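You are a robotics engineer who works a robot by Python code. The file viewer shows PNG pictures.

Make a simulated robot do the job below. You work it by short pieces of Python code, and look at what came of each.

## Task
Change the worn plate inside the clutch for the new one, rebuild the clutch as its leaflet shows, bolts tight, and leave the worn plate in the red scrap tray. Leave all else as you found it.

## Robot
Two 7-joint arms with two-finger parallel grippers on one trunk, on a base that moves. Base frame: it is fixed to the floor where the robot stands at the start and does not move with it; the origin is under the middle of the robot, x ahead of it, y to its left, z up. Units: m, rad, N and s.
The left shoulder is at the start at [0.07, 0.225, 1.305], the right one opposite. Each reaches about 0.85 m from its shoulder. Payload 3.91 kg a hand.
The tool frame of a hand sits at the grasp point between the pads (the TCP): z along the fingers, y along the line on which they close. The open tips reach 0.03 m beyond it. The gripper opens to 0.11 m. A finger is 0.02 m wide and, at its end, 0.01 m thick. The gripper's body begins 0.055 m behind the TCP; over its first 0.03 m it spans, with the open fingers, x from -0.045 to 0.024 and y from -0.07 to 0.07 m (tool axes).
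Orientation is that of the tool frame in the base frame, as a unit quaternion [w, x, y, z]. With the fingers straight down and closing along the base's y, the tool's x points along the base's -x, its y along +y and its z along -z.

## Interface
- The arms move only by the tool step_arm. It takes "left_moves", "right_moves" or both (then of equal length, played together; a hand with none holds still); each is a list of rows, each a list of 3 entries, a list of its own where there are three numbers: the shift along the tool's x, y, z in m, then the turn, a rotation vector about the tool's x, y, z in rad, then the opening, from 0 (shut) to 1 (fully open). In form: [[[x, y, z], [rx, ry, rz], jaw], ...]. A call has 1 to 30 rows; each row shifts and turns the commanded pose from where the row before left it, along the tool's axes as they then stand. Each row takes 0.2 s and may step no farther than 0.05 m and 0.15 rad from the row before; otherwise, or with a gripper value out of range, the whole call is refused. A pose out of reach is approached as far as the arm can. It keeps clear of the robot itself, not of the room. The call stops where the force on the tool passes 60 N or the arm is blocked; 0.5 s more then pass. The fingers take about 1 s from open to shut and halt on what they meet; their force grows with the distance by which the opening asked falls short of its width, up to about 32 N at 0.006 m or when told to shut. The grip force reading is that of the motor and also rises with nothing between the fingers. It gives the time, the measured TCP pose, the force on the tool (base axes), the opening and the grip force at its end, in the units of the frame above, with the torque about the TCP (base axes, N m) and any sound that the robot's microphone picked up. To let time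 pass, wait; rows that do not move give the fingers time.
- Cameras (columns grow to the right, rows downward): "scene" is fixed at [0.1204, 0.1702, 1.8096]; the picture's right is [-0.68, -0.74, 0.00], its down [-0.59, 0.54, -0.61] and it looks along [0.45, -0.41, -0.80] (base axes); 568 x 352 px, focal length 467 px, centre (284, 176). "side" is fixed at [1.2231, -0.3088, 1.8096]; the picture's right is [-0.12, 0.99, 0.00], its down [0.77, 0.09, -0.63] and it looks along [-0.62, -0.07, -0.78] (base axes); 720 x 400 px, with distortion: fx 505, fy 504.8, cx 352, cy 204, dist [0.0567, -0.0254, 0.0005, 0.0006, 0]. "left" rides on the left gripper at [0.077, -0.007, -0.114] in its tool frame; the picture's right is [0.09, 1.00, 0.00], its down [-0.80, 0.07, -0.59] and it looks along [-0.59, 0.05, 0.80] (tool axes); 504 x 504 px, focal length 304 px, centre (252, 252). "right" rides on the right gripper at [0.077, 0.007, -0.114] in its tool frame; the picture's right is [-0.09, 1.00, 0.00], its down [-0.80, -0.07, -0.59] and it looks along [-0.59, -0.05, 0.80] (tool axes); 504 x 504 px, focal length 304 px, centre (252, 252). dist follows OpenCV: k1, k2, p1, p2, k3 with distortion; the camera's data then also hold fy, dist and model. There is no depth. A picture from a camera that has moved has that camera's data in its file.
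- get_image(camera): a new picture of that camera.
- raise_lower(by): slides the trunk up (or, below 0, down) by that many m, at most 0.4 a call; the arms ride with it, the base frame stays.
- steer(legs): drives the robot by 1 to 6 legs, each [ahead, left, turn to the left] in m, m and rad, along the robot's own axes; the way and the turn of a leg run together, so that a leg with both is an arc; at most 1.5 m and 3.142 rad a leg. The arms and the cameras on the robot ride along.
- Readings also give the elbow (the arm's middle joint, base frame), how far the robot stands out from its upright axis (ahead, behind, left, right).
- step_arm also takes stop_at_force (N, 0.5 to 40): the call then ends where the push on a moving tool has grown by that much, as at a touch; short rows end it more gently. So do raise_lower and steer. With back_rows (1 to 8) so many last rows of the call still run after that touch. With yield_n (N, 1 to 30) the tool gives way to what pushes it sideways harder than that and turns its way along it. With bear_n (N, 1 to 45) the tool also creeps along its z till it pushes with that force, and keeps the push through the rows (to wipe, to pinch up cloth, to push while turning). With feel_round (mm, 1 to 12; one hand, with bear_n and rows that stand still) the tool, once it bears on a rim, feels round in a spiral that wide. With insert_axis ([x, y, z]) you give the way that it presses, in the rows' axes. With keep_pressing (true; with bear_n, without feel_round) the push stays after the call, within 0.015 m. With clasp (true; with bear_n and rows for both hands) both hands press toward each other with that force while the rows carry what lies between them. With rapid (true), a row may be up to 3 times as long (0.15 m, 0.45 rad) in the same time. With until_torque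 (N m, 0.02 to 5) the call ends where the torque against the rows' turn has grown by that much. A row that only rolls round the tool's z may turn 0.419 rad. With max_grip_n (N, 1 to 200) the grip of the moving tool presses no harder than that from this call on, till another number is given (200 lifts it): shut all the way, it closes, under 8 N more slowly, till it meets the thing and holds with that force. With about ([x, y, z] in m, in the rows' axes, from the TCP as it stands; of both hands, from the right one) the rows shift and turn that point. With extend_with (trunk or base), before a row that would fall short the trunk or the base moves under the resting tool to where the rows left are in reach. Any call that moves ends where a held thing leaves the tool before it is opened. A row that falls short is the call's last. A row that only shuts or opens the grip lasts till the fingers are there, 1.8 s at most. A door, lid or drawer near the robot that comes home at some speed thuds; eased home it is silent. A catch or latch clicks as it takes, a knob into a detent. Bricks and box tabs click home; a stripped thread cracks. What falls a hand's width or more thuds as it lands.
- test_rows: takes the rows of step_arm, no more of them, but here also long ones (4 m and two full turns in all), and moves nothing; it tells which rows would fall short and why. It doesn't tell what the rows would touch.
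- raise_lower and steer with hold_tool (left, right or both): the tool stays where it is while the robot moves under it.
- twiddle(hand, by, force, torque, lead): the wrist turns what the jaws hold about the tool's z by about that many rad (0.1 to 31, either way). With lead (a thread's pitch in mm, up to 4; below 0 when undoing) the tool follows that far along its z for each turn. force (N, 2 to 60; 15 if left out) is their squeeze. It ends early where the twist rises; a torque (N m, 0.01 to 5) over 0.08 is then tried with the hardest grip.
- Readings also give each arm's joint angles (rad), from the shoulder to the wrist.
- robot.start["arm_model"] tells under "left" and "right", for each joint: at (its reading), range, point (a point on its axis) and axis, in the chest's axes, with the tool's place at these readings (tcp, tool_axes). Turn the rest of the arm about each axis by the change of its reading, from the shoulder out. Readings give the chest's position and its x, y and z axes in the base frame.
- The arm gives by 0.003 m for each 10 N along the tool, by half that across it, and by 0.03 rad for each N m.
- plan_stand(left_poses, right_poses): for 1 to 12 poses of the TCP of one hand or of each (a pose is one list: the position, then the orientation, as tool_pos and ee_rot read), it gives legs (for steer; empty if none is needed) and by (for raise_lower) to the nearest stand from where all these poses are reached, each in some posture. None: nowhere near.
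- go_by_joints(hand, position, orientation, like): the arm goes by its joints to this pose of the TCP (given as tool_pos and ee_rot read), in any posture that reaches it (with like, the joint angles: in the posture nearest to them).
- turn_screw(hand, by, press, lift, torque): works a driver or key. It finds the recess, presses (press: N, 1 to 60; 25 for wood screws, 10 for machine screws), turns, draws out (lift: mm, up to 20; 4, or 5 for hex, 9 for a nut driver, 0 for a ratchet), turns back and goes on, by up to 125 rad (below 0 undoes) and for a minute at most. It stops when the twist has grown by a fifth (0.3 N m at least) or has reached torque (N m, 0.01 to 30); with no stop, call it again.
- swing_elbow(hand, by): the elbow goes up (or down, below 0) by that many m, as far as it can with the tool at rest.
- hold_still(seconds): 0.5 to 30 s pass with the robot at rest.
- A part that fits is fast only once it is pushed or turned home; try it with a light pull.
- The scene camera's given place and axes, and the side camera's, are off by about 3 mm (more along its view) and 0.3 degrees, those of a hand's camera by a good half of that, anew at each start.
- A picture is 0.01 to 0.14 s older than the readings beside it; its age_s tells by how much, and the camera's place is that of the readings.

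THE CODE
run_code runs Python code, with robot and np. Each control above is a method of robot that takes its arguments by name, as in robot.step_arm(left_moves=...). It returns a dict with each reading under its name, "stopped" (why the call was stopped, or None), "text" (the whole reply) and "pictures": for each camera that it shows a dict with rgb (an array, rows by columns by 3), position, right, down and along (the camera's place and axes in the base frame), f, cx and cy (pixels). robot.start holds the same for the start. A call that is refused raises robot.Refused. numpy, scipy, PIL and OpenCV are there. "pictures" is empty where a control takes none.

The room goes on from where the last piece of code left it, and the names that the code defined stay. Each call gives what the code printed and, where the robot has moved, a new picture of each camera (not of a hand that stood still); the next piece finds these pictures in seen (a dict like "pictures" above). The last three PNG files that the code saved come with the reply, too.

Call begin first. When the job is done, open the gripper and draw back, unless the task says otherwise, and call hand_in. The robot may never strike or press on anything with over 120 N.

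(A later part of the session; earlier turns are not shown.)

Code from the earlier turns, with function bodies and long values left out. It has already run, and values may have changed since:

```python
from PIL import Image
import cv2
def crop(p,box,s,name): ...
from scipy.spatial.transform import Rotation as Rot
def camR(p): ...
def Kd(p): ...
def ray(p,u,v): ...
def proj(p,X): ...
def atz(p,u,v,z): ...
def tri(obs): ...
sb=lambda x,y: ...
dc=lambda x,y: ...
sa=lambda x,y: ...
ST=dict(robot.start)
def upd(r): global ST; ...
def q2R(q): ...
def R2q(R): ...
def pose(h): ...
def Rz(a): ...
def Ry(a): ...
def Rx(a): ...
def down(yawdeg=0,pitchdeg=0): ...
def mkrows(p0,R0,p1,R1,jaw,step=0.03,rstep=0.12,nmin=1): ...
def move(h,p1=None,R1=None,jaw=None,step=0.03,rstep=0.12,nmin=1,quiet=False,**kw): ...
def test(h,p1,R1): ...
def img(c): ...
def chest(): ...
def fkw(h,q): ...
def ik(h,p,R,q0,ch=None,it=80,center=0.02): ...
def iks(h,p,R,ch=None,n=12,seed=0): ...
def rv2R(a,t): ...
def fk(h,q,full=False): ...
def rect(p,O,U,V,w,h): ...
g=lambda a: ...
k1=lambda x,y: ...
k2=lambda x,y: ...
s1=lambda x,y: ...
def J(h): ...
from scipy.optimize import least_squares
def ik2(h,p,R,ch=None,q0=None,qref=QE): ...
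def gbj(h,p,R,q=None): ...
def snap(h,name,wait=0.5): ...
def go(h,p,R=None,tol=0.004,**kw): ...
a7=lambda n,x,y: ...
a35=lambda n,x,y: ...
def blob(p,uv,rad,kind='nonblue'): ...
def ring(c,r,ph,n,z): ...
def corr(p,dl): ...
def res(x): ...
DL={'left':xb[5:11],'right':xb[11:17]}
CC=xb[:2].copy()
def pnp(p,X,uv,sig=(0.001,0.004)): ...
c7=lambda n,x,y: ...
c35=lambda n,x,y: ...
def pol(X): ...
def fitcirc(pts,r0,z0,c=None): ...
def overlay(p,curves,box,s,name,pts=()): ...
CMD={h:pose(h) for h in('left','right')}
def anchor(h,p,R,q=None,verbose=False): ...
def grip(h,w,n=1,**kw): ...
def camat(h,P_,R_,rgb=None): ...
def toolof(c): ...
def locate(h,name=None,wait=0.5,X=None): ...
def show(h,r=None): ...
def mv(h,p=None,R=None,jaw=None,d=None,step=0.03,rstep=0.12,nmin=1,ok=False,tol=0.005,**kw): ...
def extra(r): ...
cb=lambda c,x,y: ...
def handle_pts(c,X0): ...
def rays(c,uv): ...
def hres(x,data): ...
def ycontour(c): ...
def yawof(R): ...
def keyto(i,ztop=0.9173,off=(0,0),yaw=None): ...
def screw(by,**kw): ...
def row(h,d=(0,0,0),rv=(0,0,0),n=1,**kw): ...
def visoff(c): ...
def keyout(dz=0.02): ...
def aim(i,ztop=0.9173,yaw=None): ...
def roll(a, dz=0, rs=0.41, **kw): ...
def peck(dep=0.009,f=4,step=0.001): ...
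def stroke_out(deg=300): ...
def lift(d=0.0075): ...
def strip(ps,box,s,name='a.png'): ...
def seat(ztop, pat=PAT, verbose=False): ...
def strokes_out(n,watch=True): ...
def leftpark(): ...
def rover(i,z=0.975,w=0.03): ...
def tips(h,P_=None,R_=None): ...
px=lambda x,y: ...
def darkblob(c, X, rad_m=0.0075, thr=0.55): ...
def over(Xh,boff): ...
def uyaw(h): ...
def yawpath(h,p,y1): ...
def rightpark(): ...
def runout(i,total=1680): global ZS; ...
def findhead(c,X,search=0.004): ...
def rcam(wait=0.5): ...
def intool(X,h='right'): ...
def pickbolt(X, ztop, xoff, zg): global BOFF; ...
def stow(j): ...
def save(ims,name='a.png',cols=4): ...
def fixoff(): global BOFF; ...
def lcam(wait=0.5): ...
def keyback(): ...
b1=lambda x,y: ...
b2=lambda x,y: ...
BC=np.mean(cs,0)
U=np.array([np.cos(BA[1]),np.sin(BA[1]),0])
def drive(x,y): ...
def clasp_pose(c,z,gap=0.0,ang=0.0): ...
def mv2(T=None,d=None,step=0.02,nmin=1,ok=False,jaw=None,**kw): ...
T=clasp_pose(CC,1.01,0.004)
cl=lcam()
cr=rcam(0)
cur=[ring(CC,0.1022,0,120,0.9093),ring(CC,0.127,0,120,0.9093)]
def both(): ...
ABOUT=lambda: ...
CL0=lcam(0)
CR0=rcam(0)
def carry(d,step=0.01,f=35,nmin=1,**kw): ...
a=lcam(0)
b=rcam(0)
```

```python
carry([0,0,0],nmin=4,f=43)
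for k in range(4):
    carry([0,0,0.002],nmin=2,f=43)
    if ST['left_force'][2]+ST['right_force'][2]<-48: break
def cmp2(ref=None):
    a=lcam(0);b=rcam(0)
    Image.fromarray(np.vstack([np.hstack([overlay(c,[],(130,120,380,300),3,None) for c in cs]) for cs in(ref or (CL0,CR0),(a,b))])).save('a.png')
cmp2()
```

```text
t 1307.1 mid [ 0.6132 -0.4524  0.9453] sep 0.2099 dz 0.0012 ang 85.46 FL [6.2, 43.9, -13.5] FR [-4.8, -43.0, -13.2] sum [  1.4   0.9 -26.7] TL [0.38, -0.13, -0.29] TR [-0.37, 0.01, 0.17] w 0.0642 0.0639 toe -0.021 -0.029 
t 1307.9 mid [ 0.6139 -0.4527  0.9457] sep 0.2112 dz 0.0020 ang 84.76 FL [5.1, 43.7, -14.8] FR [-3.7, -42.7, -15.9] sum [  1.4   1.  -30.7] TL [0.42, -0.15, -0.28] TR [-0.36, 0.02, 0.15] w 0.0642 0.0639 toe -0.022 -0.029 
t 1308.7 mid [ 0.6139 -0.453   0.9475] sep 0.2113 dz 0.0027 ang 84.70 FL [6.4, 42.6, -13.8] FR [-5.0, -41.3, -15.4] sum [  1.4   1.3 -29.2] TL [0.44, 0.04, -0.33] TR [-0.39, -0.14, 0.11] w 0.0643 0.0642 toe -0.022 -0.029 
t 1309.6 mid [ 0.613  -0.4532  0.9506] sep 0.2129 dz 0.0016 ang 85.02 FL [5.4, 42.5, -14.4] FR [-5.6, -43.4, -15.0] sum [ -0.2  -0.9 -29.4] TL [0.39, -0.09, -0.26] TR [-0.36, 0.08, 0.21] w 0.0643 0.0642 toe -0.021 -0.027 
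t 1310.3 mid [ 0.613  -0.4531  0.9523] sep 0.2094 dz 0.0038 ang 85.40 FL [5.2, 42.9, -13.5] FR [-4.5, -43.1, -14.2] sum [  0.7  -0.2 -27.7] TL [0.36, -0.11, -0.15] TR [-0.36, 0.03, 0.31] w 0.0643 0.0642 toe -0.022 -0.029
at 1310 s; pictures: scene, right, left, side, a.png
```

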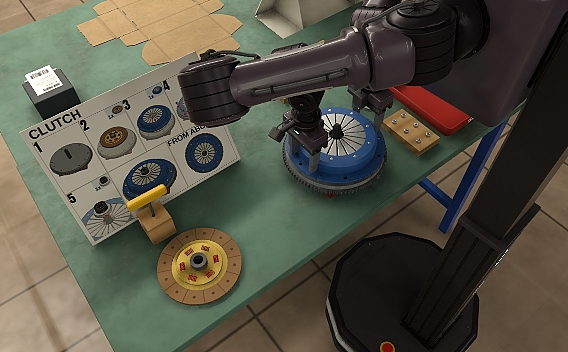

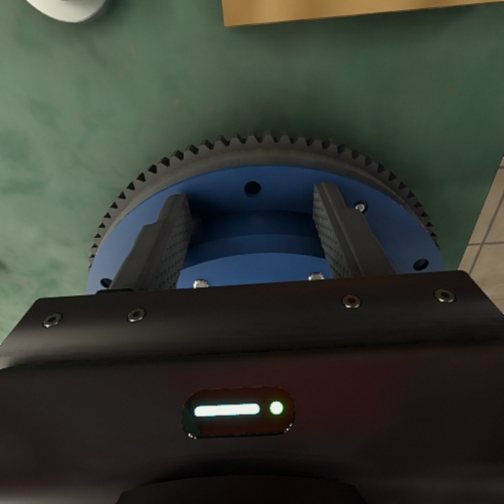

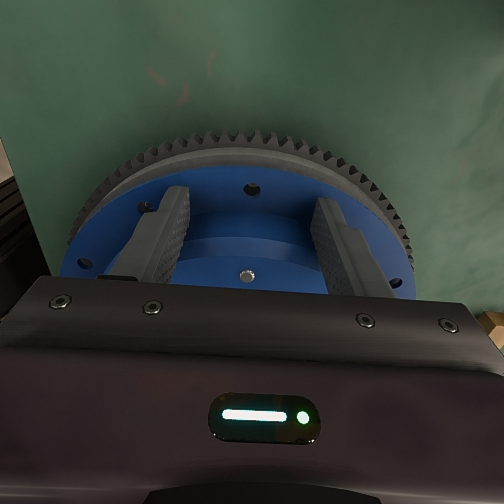

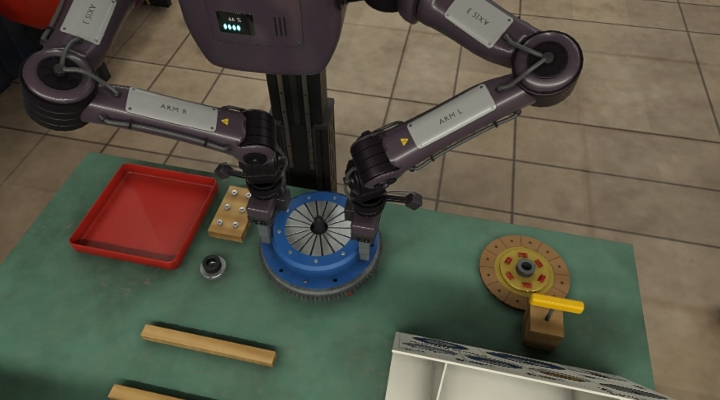

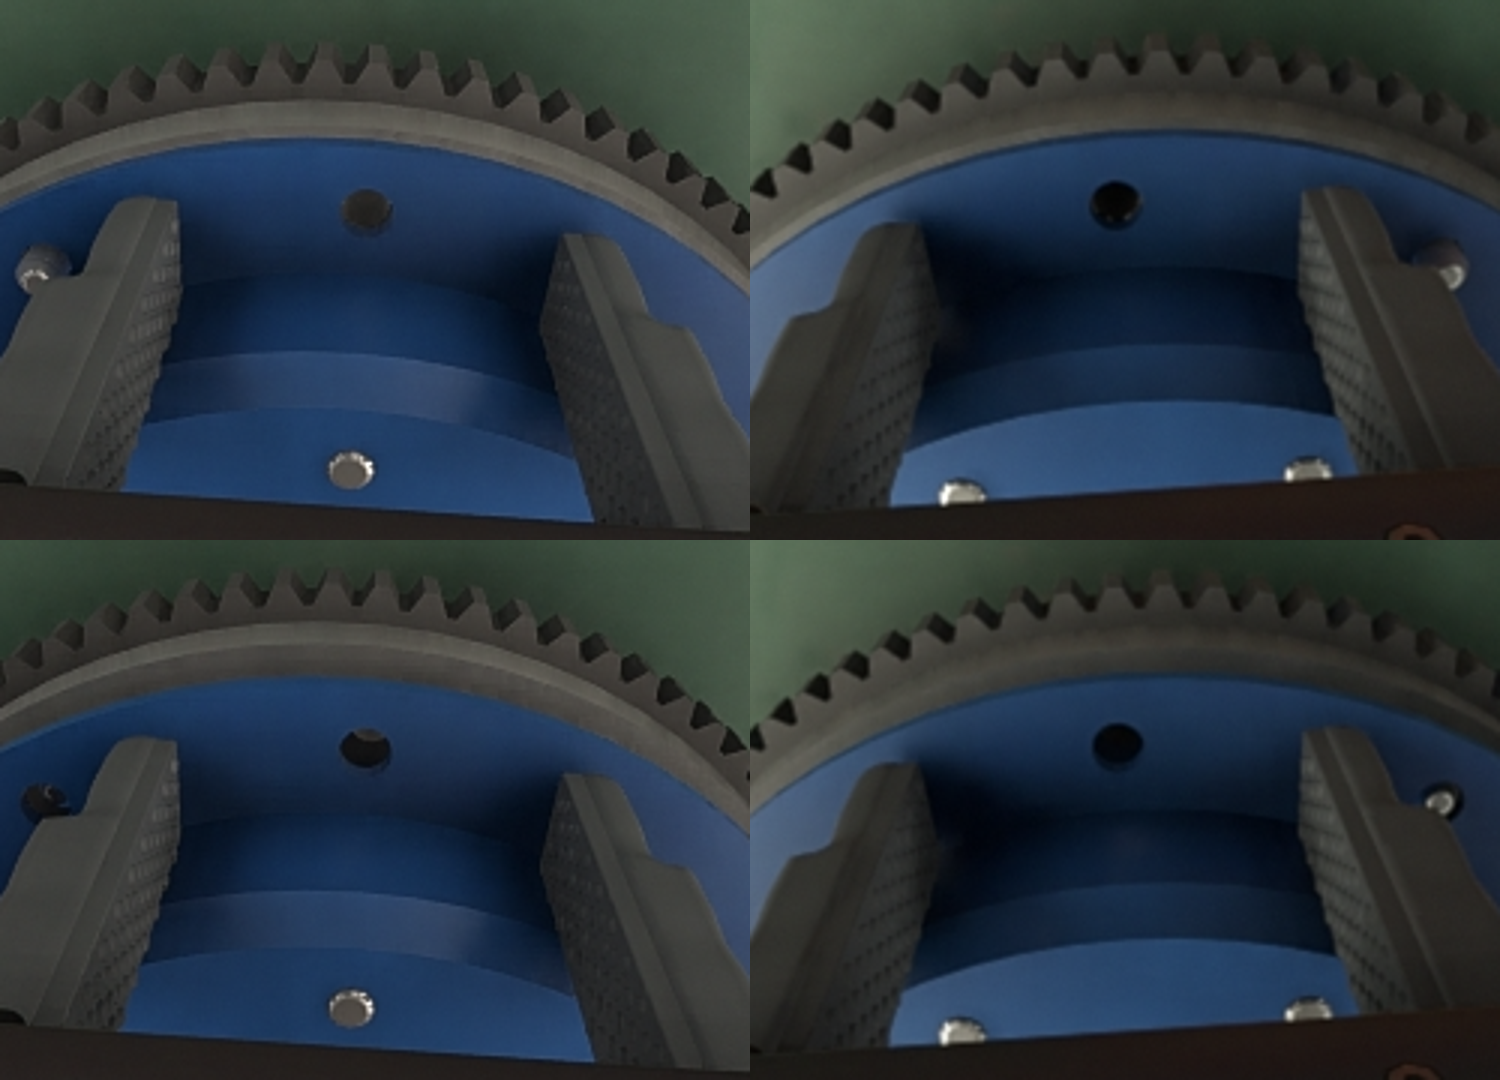

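```python
def holepx():
    out=[]
    for h in('left','right'):
        p=img(h);w=p['rgb'][255:298,185:335,0].astype(float)
        m=(w>np.median(w)+45).astype('u1');n,lab,st,ce=cv2.connectedComponentsWithStats(m)
        out.append([np.round(ce[k]+[185,255],1).tolist() for k in range(1,n) if 40<st[k,4]<260 and st[k,2]<22])
    return out
print(holepx());upd(robot.hold_still(seconds=6));both();print(holepx())
carry([0,0,0.01],step=0.003,f=43);print(holepx())
carry([0,0,0.03],step=0.005,f=43);print(holepx())
carry([0,0,0.047],step=0.006,f=43);print(holepx());J('left');J('right')
cmp2()
```

```text
[[[247.2, 275.6]], [[315.5, 276.7], [199.2, 283.8]]]
t 1316.3 mid [ 0.613  -0.453   0.9523] sep 0.2095 dz 0.0039 ang 85.45 FL [4.8, 42.1, -13.5] FR [-4.1, -41.6, -14.6] sum [  0.7   0.5 -28.1] TL [0.38, -0.14, -0.14] TR [-0.42, 0.09, 0.3] w 0.0643 0.0642 toe -0.021 -0.029 
[[[247.3, 275.6]], [[315.3, 276.8], [199.1, 283.8]]]
t 1317.6 mid [ 0.613  -0.4529  0.9625] sep 0.2086 dz 0.0031 ang 84.94 FL [4.2, 43.1, -13.5] FR [-4.6, -43.6, -14.3] sum [ -0.4  -0.5 -27.8] TL [0.39, -0.06, -0.13] TR [-0.38, 0.0, 0.3] w 0.0643 0.0643 toe -0.019 -0.029 
[[[247.3, 275.6]], [[315.4, 276.7], [199.5, 283.7]]]
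t 1319.3 mid [ 0.6133 -0.4533  0.9934] sep 0.2112 dz 0.0032 ang 85.22 FL [4.9, 41.7, -13.9] FR [-5.6, -42.7, -15.4] sum [ -0.7  -1.  -29.3] TL [0.42, -0.11, -0.2] TR [-0.38, 0.02, 0.34] w 0.0643 0.0643 toe -0.015 -0.028 
[[[247.5, 275.2]], [[315.4, 276.7], [199.4, 283.7]]]
t 1321.2 mid [ 0.6138 -0.4526  1.0407] sep 0.2096 dz 0.0021 ang 84.99 FL [4.1, 43.3, -13.9] FR [-3.6, -44.5, -14.6] sum [  0.5  -1.2 -28.5] TL [0.47, -0.05, -0.22] TR [-0.42, 0.01, 0.26] w 0.0643 0.0643 toe -0.018 -0.027 
[[[246.9, 275.2]], [[315.2, 276.7], [199.3, 283.7]]]
left q [1.508, 1.094, -1.888, 2.354, -1.342, -0.288, 1.143] elbow [0.5487, -0.0859, 1.3795]
right q [1.559, 0.11, -1.888, 2.04, -1.312, -0.143, 1.995] elbow [0.6921, -0.8119, 1.388]
at 1321 s; pictures: scene, right, left, side, a.png
```

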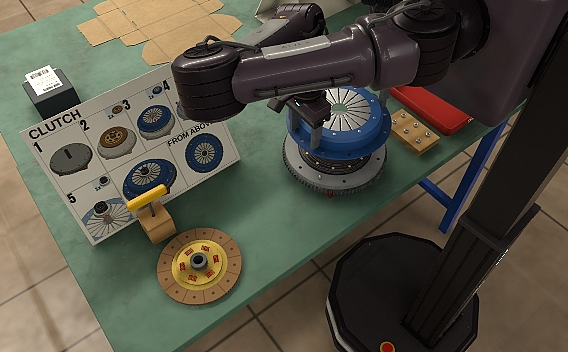

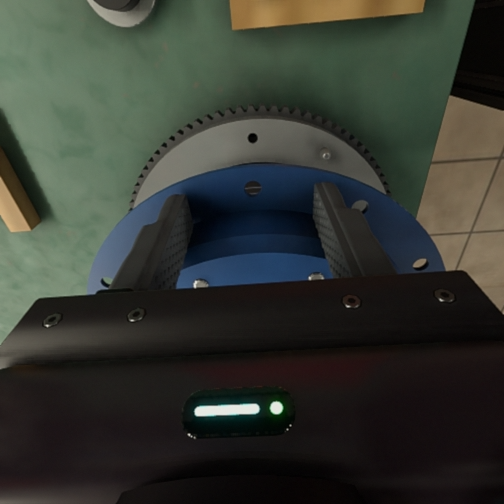

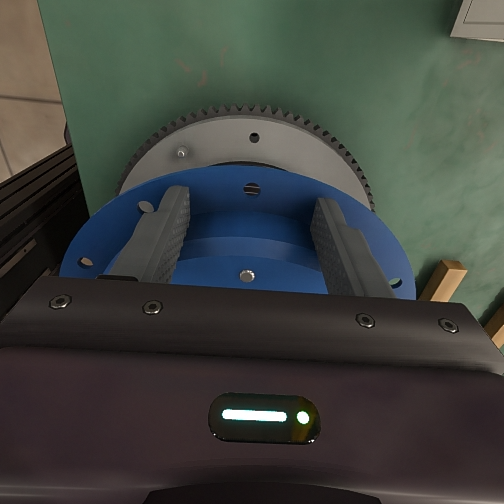

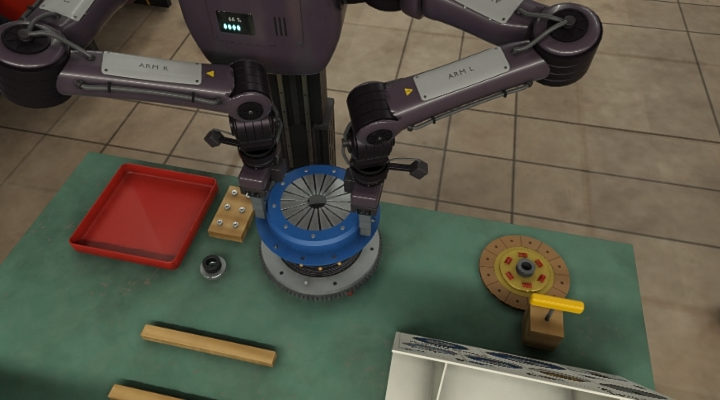

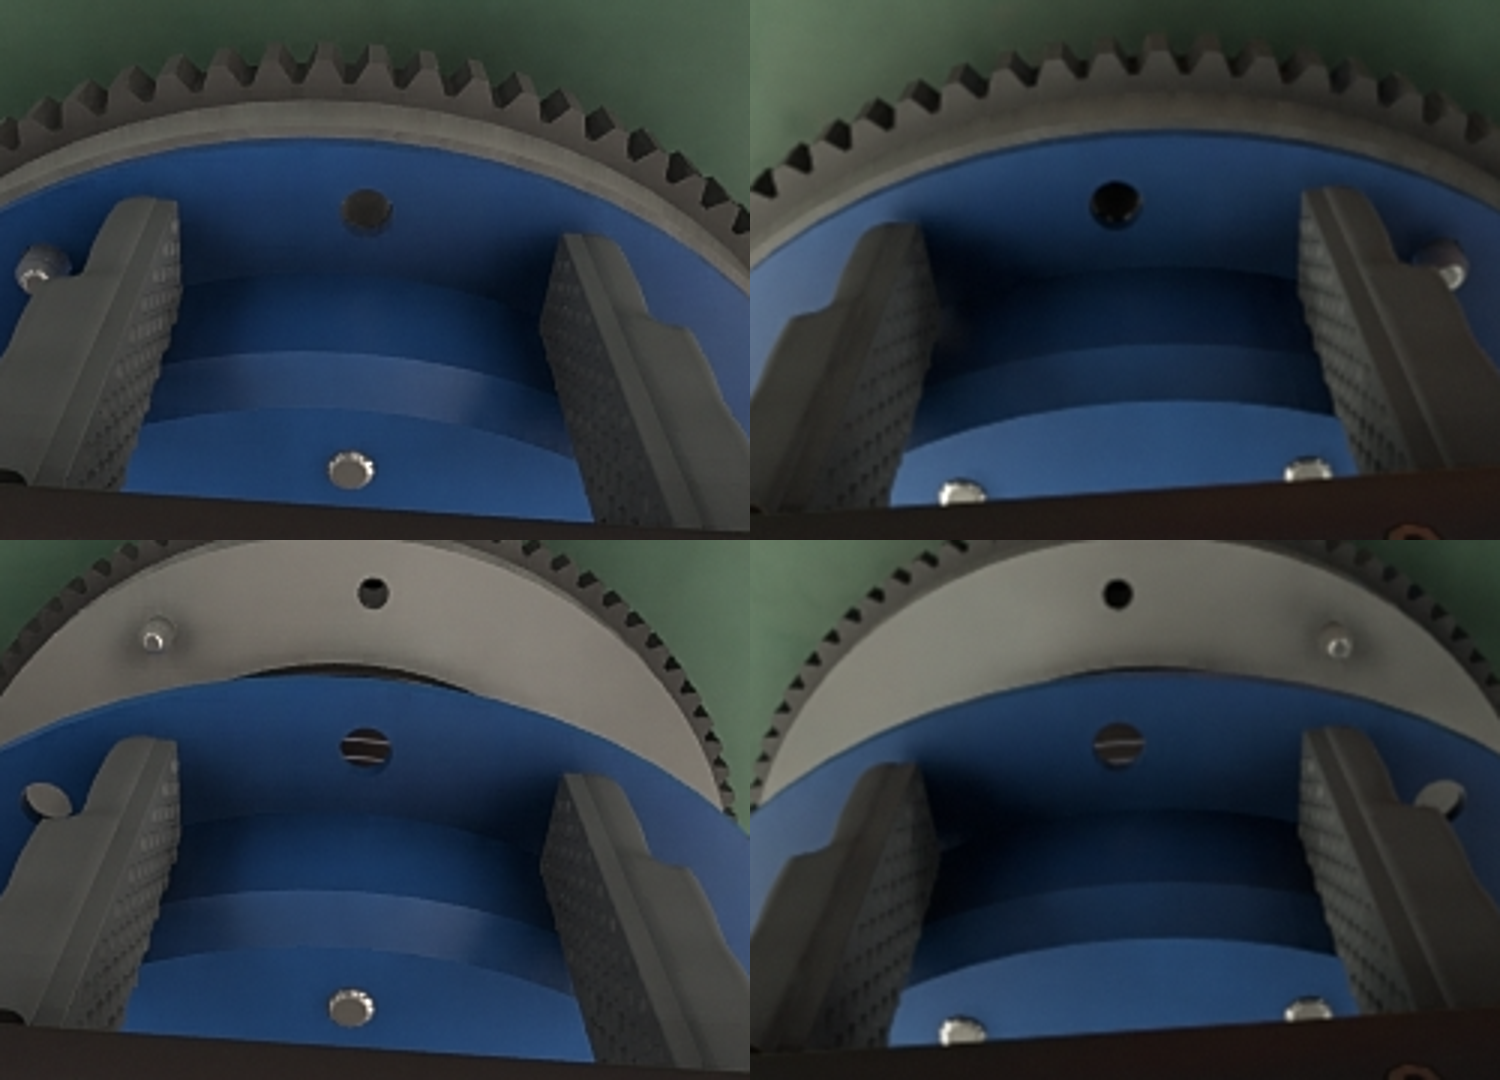

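```python
COVP=np.array([0.908,-0.642]);D=np.r_[COVP-CC,0]
for k in range(3):
    carry(D/3,step=0.008,f=43);print(holepx())
J('left');J('right')
```

```text
t 1324.7 mid [ 0.7106 -0.5158  1.0393] sep 0.2099 dz 0.0021 ang 84.78 FL [4.6, 41.7, -14.0] FR [-4.6, -41.9, -14.8] sum [  0.   -0.2 -28.8] TL [0.37, 0.0, -0.34] TR [-0.41, -0.04, 0.46] w 0.0646 0.0643 toe -0.02 -0.024 
[[[247.1, 275.4]], [[315.3, 276.7], [198.9, 283.7]]]
t 1328.2 mid [ 0.8095 -0.5806  1.0375] sep 0.2112 dz -0.0001 ang 84.48 FL [4.4, 41.4, -14.2] FR [-4.7, -42.2, -13.9] sum [ -0.3  -0.8 -28.1] TL [0.38, -0.08, -0.52] TR [-0.35, 0.04, 0.55] w 0.0645 0.0644 toe -0.025 -0.021 
[[[247.4, 274.9]], [[314.9, 276.5], [199.5, 282.9]]]
t 1331.8 mid [ 0.9088 -0.6462  1.0377] sep 0.2094 dz 0.0025 ang 84.22 FL [2.9, 43.2, -14.7] FR [-2.5, -43.0, -14.3] sum [  0.4   0.2 -29. ] TL [0.64, -0.16, -1.08] TR [-0.65, 0.08, 0.57] w 0.0645 0.064 toe -0.032 -0.03 
[[[248.0, 270.0]], [[311.2, 276.1]]]
left q [1.508, -0.023, -1.85, 0.768, -1.351, 0.129, 0.709] elbow [0.6933, -0.3731, 1.3722]
right q [1.632, 0.415, -2.005, 1.225, -1.229, 0.173, 0.922] elbow [0.6692, -0.9004, 1.3997]
at 1332 s; pictures: scene, right, left, side
```

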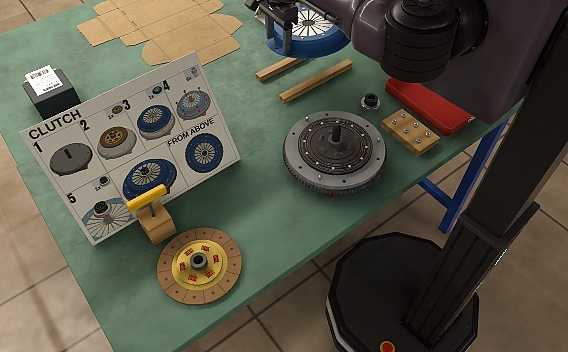

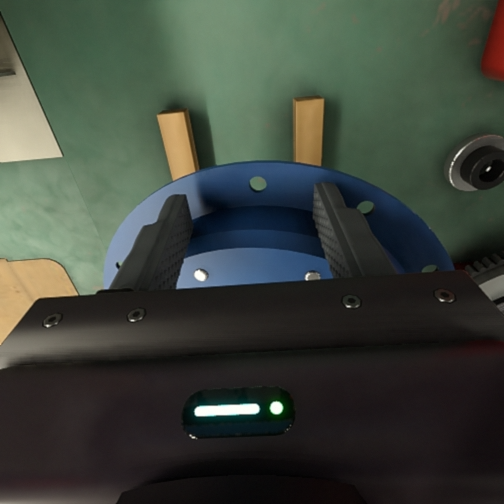

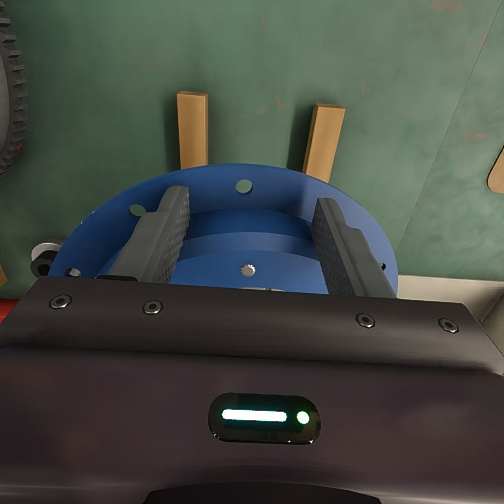

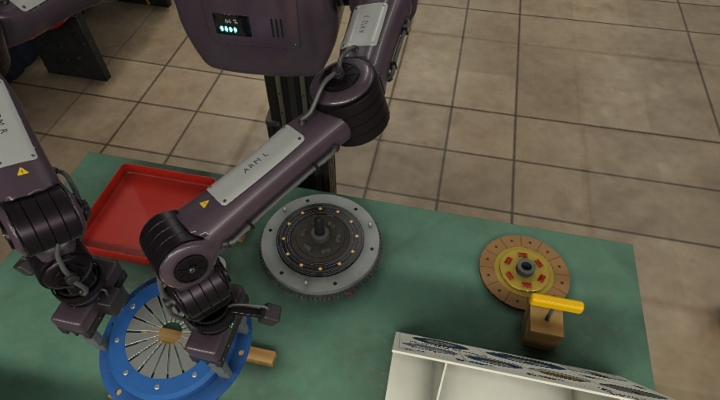

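```python
def twist(al,ar,f=43,n=2):
    T={'left':(CMD['left'][0],Rz(al)@CMD['left'][1]),'right':(CMD['right'][0],Rz(ar)@CMD['right'][1])}
    r=mv2(T,nmin=n,bear_n=f,clasp=True);both();return r
try:
    twist(-0.02,0.012);print(holepx())
except robot.Refused as ex: print('refused',ex)
def trunk(by,**kw):
    z0=(pose('left')[0]+pose('right')[0])/2
    r=upd(robot.raise_lower(by=by,**kw));extra(r)
    for h in CMD: CMD[h]=(CMD[h][0]+[0,0,by],CMD[h][1])
    return r
r=trunk(-0.08);both();print(holepx());cmp2()
```

```text
t 1332.7 mid [ 0.9083 -0.6457  1.0393] sep 0.2090 dz 0.0003 ang 83.96 FL [2.9, 43.5, -15.5] FR [-2.2, -42.6, -14.4] sum [  0.7   0.9 -29.9] TL [0.61, -0.24, -0.65] TR [-0.69, 0.19, 0.26] w 0.0645 0.064 toe -0.031 -0.033 
[[[248.0, 269.9]], [[311.3, 276.1]]]
t 1334.2 mid [ 0.9076 -0.6452  0.9583] sep 0.2110 dz 0.0004 ang 83.80 FL [4.0, 41.1, -13.4] FR [-4.0, -41.5, -14.7] sum [  0.   -0.4 -28.1] TL [0.63, -0.23, -0.55] TR [-0.68, 0.13, 0.36] w 0.0645 0.064 toe -0.031 -0.032 
[[[248.0, 269.9]], [[311.5, 276.0]]]
at 1334 s; pictures: scene, right, left, side, a.png
```

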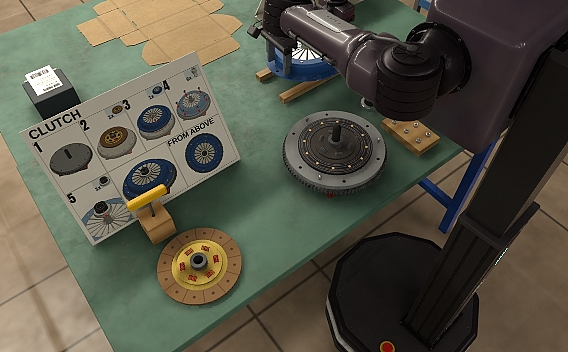

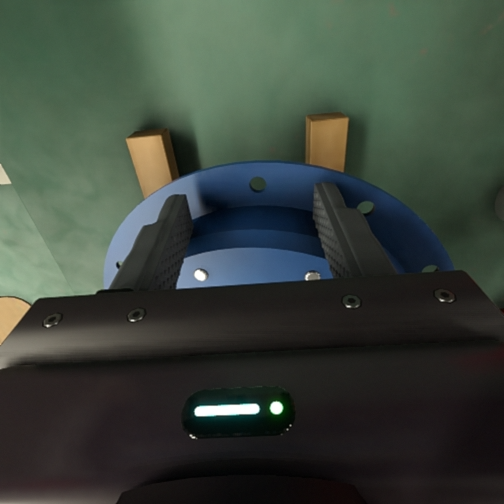

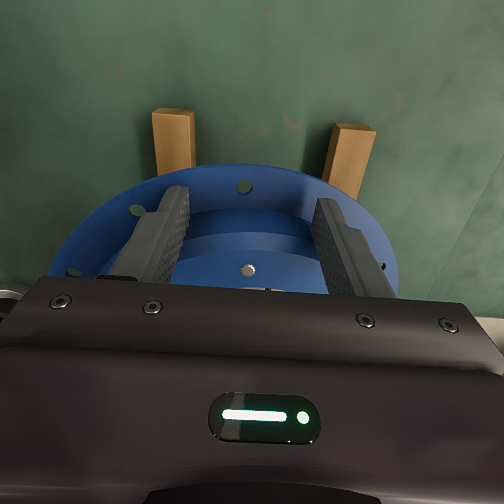

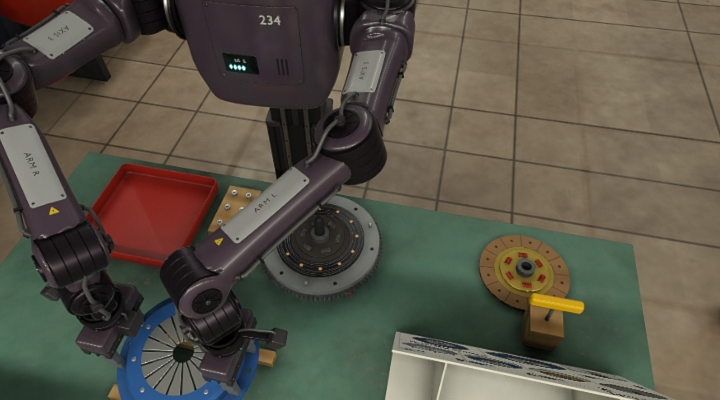

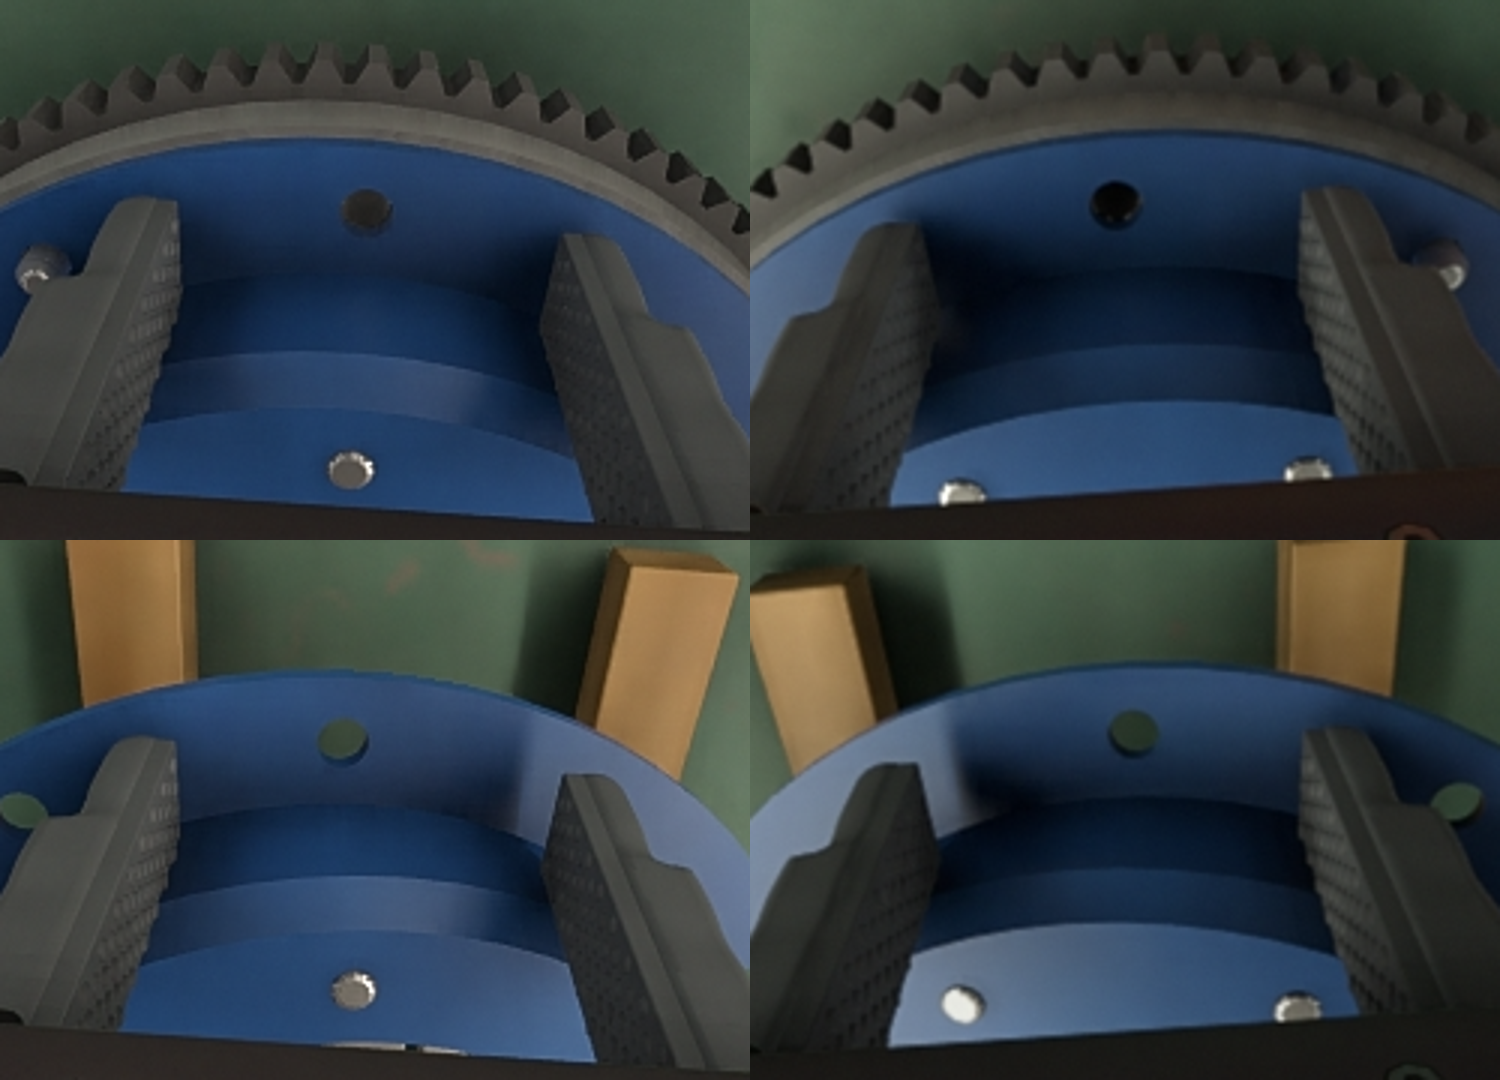

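```python
def readcam(h):
    p=img(h);c=corr(p,DL[h]);c['h']=h;c2=camat(h,*pose(h),p['rgb'])
    C=Rot.from_matrix([camR(c).T,camR(c2).T]).mean().as_matrix()
    c['position']=(c['position']+c2['position'])/2;c['right'],c['down'],c['along']=C.T;return c
def cpt(r,a,z): return np.array([r*np.cos(np.radians(a)),r*np.sin(np.radians(a)),z-0.9063])
def fitcover(obs,x0):
    f=lambda x:np.concatenate([proj(c,x[:3]+Rot.from_rotvec(x[3:]).apply(X))-uv for c,X,uv in obs])
    o=least_squares(f,x0,x_scale=[.001]*3+[.01]*3);return o.x,np.round(o.fun,1)
a=readcam('left');b=readcam('right');pp=lambda x,y:np.array([130+(x+.5)/3-.5,120+(y+.5)/3-.5])
obs=[(a,cpt(.115,84.45,.9093),pp(343,202)),(a,cpt(.0846,84.49,.9441),pp(353,450)),(a,cpt(.115,114.45,.9093),pp(22,270)),
     (b,cpt(.115,264.45,.9093),pp(384,192)),(b,cpt(.115,234.45,.9093),pp(707,263)),(b,cpt(.0846,284.49,.9441),pp(213,464)),(b,cpt(.0846,244.49,.9441),pp(548,469))]
x,e=fitcover(obs,[0.908,-0.645,0.92,0,0,0]);print(x,np.degrees(x[3:]),e,'about U',np.degrees(x[3:]@U))
```

```text
[ 0.9032 -0.6439  0.9176  0.0104  0.136  -0.0084] [ 0.5951  7.7902 -0.4816] [ 0.1 -0.9  0.2  0.2 -0.1  0.3 -0.  -0.6 -0.1 -0.2 -0.1  0.2  0.3  0.3] about U 7.8112076475851575
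at 1334 s; pictures: none, as the robot has not moved
```

```python
def turn2(rv,f=43,n=6):
    R=Rot.from_rotvec(rv).as_matrix();m=(CMD['left'][0]+CMD['right'][0])/2
    T={h:(m+R@(CMD[h][0]-m),R@CMD[h][1]) for h in CMD}
    r=mv2(T,nmin=n,bear_n=f,clasp=True);both();return r
def load(): return -(ST['left_force'][2]+ST['right_force'][2])
turn2(-0.13*U,n=8);print(holepx())
carry([0.002,0.001,-0.035],step=0.005,f=43);print(holepx())
for k in range(14):
    carry([0,0,-0.002],nmin=2,f=43)
    if load()<3: break
cmp2()
```

```text
left t 1336.3 [ 0.9184 -0.5404  0.9561] z [0.123 0.019] yaw -96.1 F [2.9, 42.1, -13.7] T [0.61, -0.17, -0.43] w 0.065 g 1.4 stop 
right t 1336.3 [ 0.8976 -0.7492  0.9577] z [ 0.109 -0.046] yaw 84.4 F [-3.2, -42.8, -15.5] T [-0.73, 0.13, 0.05] w 0.0645 g 0.8 stop 
left q [1.508, 0.099, -1.815, 1.009, -1.262, -0.038, 0.822] elbow [0.6949, -0.3351, 1.2922]
right q [1.635, 0.487, -1.995, 1.37, -1.159, 0.014, 0.993] elbow [0.6647, -0.9221, 1.3266]
Traceback (most recent call last):
  File "code76", line 7, in <module>
    turn2(-0.13*U,n=8);print(holepx())
    ~~~~~^^^^^^^^^^^^^
  File "code76", line 5, in turn2
    r=mv2(T,nmin=n,bear_n=f,clasp=True);both();return r
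  File "code67", line 21, in mv2
    if bad and not ok: show('left');show('right');J('left');J('right');raise RuntimeError('mv2 %.4f %s'%(e,r['stopped']))
                                                                       ^^^^^^^^^^^^^^^^^^^^^^^^^^^^^^^^^^^^^^^^^^^^^^^^^^
RuntimeError: mv2 0.0129 None
at 1336 s; pictures: scene, right, left, side
```

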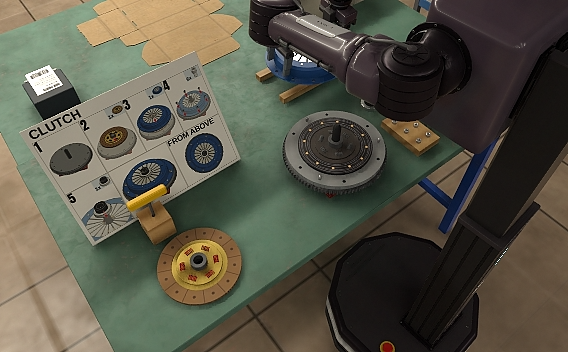

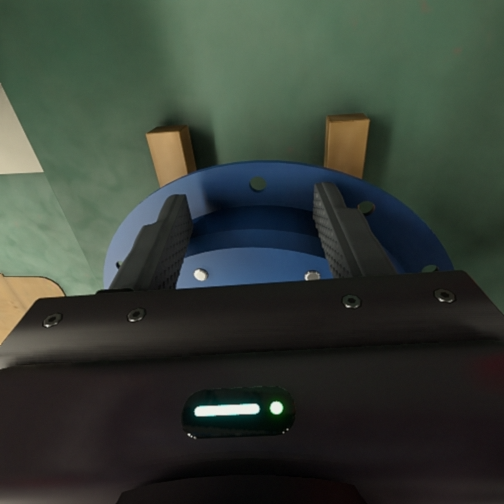

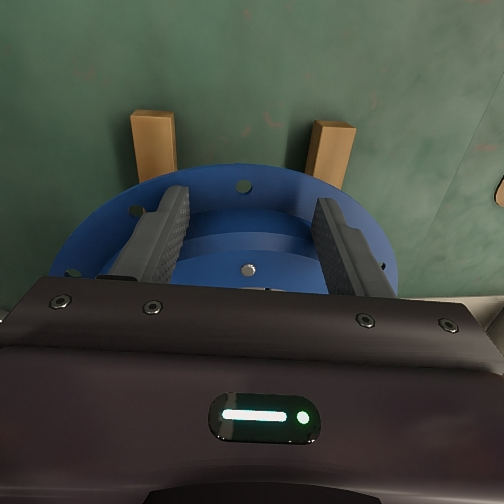

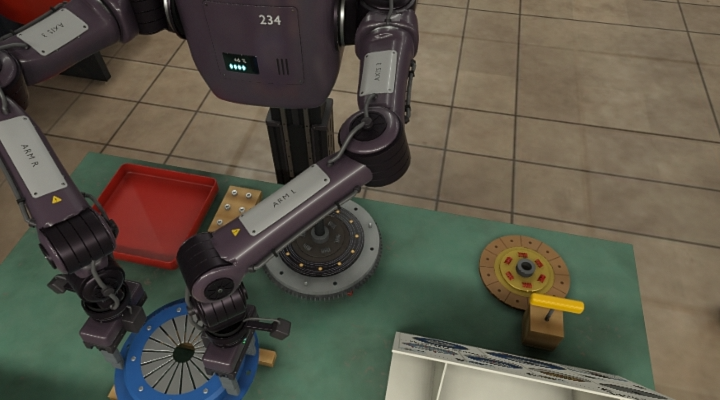

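```python
def carry(d,step=0.01,f=43,nmin=1,**kw):
    for h in CMD: CMD[h]=(pose(h)[0],CMD[h][1])
    r=mv2(d=d,step=step,nmin=nmin,bear_n=f,clasp=True,about=ABOUT(),**kw);both();return r
carry([0.002,0.001,-0.035],step=0.005);print(holepx())
for k in range(14):
    carry([0,0,-0.002],nmin=2)
    if load()<3: break
cmp2()
```

```text
t 1338.4 mid [ 0.9097 -0.6431  0.9217] sep 0.2103 dz -0.0004 ang 84.35 FL [2.8, 43.2, -14.2] FR [-2.7, -41.8, -15.0] sum [  0.1   1.4 -29.2] TL [0.57, -0.15, -0.39] TR [-0.65, 0.2, 0.02] w 0.065 0.0645 toe -0.033 -0.037 
[[[248.2, 269.8]], [[311.1, 275.8]]]
t 1339.2 mid [ 0.9096 -0.6447  0.9209] sep 0.2098 dz -0.0016 ang 84.17 FL [3.1, 42.8, -14.2] FR [-2.2, -43.7, -13.4] sum [  0.9  -0.9 -27.6] TL [0.62, -0.15, -0.43] TR [-0.68, 0.21, 0.06] w 0.065 0.0645 toe -0.032 -0.038 
t 1340.0 mid [ 0.9104 -0.6431  0.918 ] sep 0.2116 dz -0.0004 ang 84.20 FL [2.8, 41.6, -13.4] FR [-2.6, -42.5, -14.0] sum [  0.2  -0.9 -27.4] TL [0.58, -0.18, -0.37] TR [-0.67, 0.16, 0.1] w 0.065 0.0645 toe -0.032 -0.038 
t 1340.9 mid [ 0.9099 -0.6442  0.9163] sep 0.2107 dz 0.0003 ang 84.34 FL [2.9, 43.8, -14.2] FR [-3.0, -42.5, -14.6] sum [ -0.1   1.3 -28.8] TL [0.56, -0.11, -0.33] TR [-0.68, 0.15, 0.13] w 0.065 0.0645 toe -0.032 -0.038 
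t 1341.9 mid [ 0.9101 -0.6438  0.9141] sep 0.2100 dz 0.0009 ang 84.21 FL [3.8, 42.6, -13.4] FR [-2.9, -42.8, -14.9] sum [  0.9  -0.2 -28.3] TL [0.56, -0.11, -0.32] TR [-0.69, 0.16, 0.14] w 0.065 0.0645 toe -0.033 -0.037 
t 1342.7 mid [ 0.9102 -0.6436  0.9134] sep 0.2106 dz 0.0012 ang 84.36 FL [3.0, 42.2, -11.4] FR [-3.1, -42.5, -13.8] sum [ -0.1  -0.3 -25.2] TL [0.51, -0.23, -0.39] TR [-0.6, 0.04, 0.04] w 0.065 0.0645 toe -0.032 -0.035 
t 1343.4 mid [ 0.9099 -0.6437  0.9129] sep 0.2113 dz 0.0015 ang 84.41 FL [3.8, 44.2, -10.3] FR [-2.8, -42.4, -13.7] sum [  1.    1.8 -24. ] TL [0.61, 0.06, -0.35] TR [-0.72, -0.09, 0.07] w 0.065 0.0645 toe -0.038 -0.034 
t 1344.1 mid [ 0.9109 -0.6443  0.9119] sep 0.2103 dz 0.0003 ang 83.64 FL [3.5, 42.7, -5.4] FR [-1.6, -43.0, -7.4] sum [  1.9  -0.3 -12.8] TL [0.71, 0.28, -0.38] TR [-0.53, 0.43, 0.05] w 0.065 0.0645 toe -0.034 -0.032 
t 1344.7 mid [ 0.9109 -0.6443  0.9119] sep 0.2103 dz 0.0003 ang 83.64 FL [1.5, 42.1, -1.2] FR [-3.7, -43.0, -6.2] sum [-2.2 -0.9 -7.4] TL [0.61, -0.41, -0.37] TR [-0.56, -0.16, 0.07] w 0.065 0.0645 toe -0.034 -0.032 
t 1345.3 mid [ 0.9109 -0.6443  0.9119] sep 0.2103 dz 0.0003 ang 83.64 FL [1.7, 42.7, 1.9] FR [-3.7, -42.4, -1.9] sum [-2.   0.3  0. ] TL [0.61, -0.31, -0.42] TR [-0.61, -0.17, 0.11] w 0.0651 0.0645 toe -0.031 -0.032
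at 1345 s; pictures: scene, right, left, side, a.png
```

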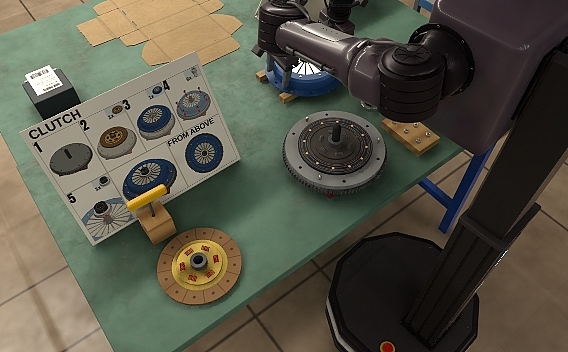

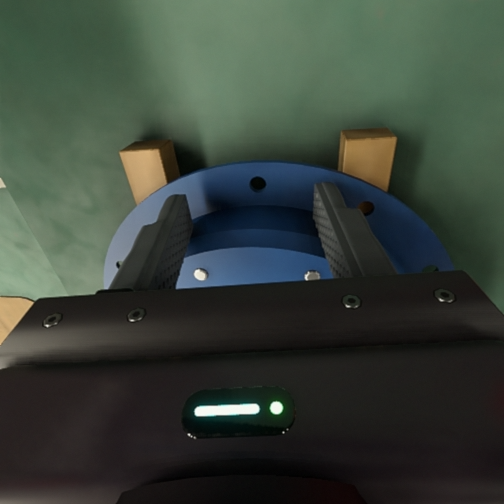

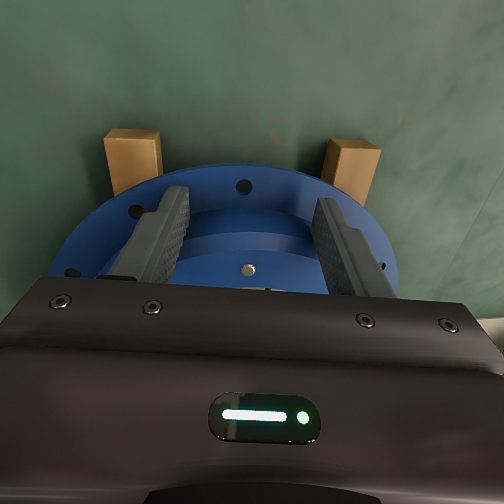

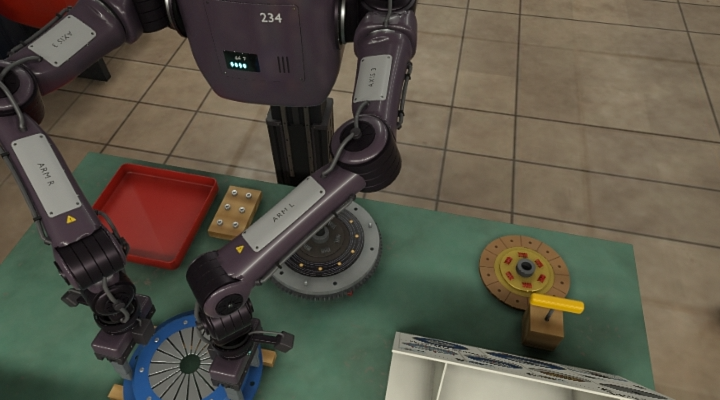

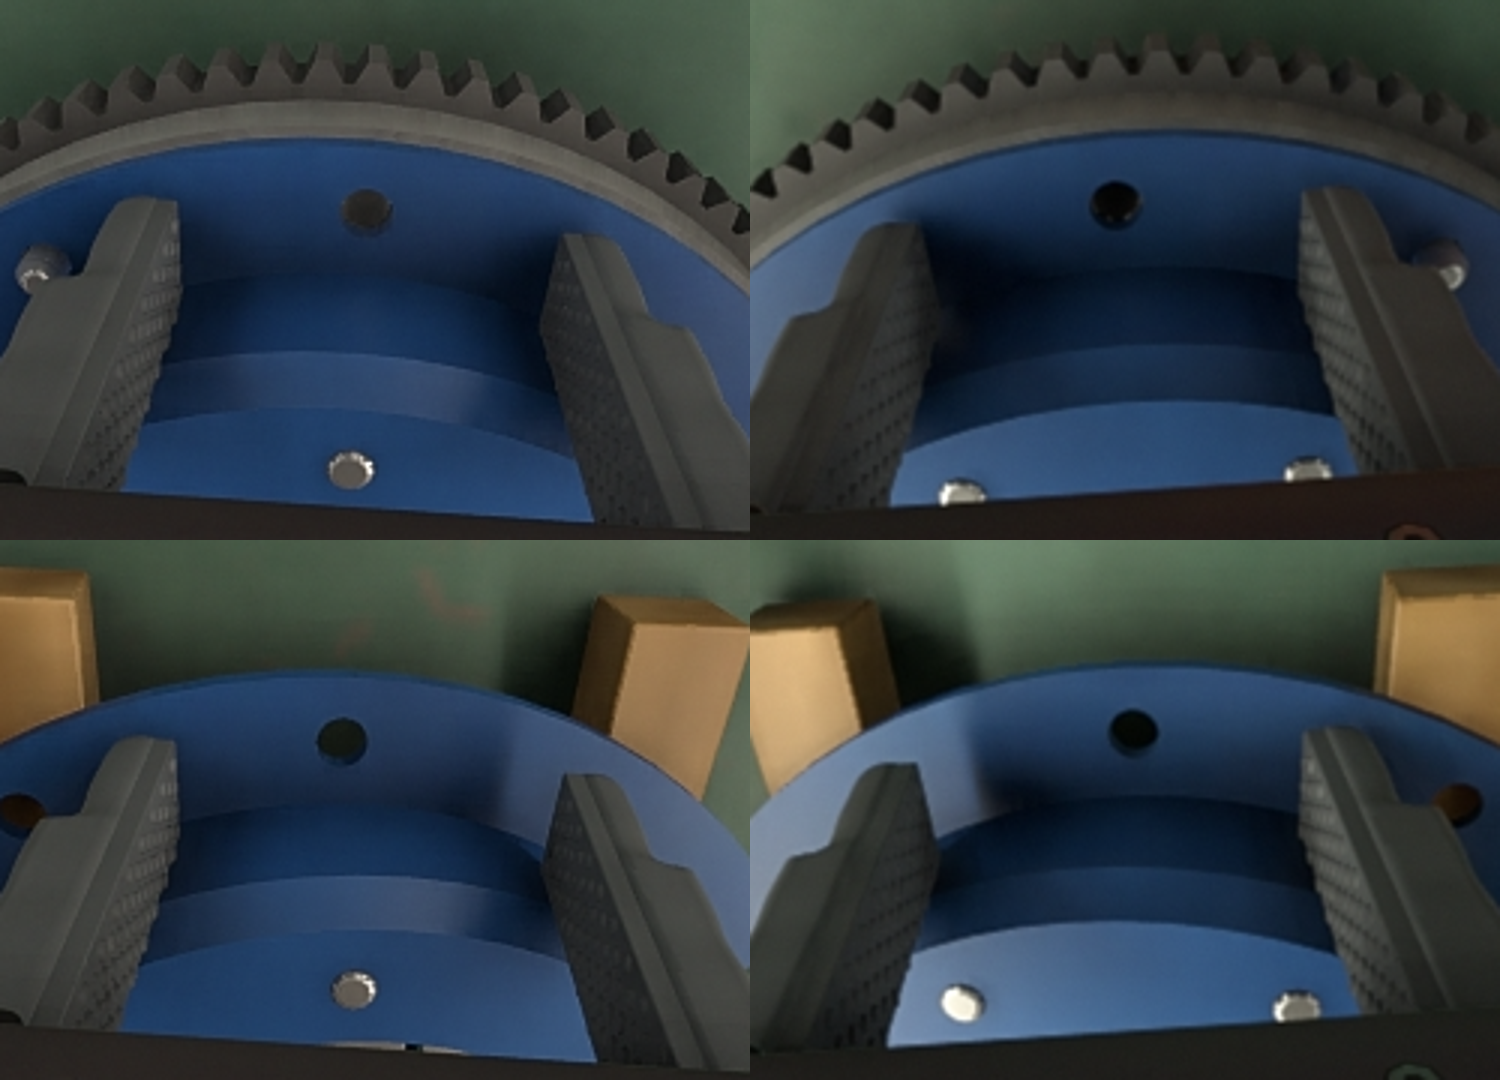

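```python
carry([0,0,0],nmin=6,f=15);carry([0,0,0],nmin=6,f=3)
for h in CMD: CMD[h]=(pose(h)[0],pose(h)[1])
mv2({h:(CMD[h][0]+s*0.008*U+[0,0,0.001],CMD[h][1]) for h,s in(('left',1),('right',-1))},step=0.002,ok=True);both()
for h in CMD: CMD[h]=pose(h)
mv2(d=[0,0,0.08],ok=True);both()
r=trunk(0.06)
for h in CMD: CMD[h]=pose(h)
mv('right',[0.70,-0.75,1.10],down(84.45));mv('left',[0.68,-0.25,1.10],down(-95.55));J('left');J('right')
```

```text
t 1346.7 mid [ 0.911  -0.6438  0.9119] sep 0.2125 dz 0.0002 ang 83.81 FL [1.7, 15.3, 0.1] FR [-2.3, -15.4, -5.2] sum [-0.6 -0.1 -5.1] TL [0.38, -0.15, -0.09] TR [-0.39, 0.02, -0.1] w 0.065 0.0645 toe -0.005 -0.002 
t 1348.1 mid [ 0.9098 -0.6438  0.9135] sep 0.2108 dz -0.0038 ang 84.28 FL [1.4, 3.0, -0.9] FR [-1.0, -3.2, -0.8] sum [ 0.4 -0.2 -1.7] TL [0.1, 0.01, 0.05] TR [-0.1, -0.01, 0.09] w 0.0644 0.0641 toe 0.015 0.014 
t 1350.2 mid [ 0.9081 -0.6422  0.9162] sep 0.2249 dz -0.0030 ang 84.97 FL [0.0, 0.5, 0.4] FR [-0.1, 0.4, -0.2] sum [-0.1  0.9  0.2] TL [0.01, -0.02, 0.01] TR [0.01, 0.0, 0.06] w 0.0644 0.0638 toe 0.019 0.023 
t 1351.6 mid [ 0.9096 -0.6423  0.9958] sep 0.2256 dz -0.0020 ang 84.45 FL [0.7, -0.4, 0.0] FR [-0.3, 0.9, 0.3] sum [0.4 0.5 0.3] TL [0.0, 0.01, 0.02] TR [-0.02, -0.02, 0.0] w 0.0644 0.0638 toe 0.019 0.023 
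left q [1.892, 1.391, -1.977, 2.218, -1.456, -0.016, 0.723] elbow [0.462, -0.055, 1.3963]
right q [1.934, 0.815, -2.047, 2.197, -1.264, 0.073, 1.428] elbow [0.5986, -1.0022, 1.4491]
at 1358 s; pictures: scene, right, left, side
```

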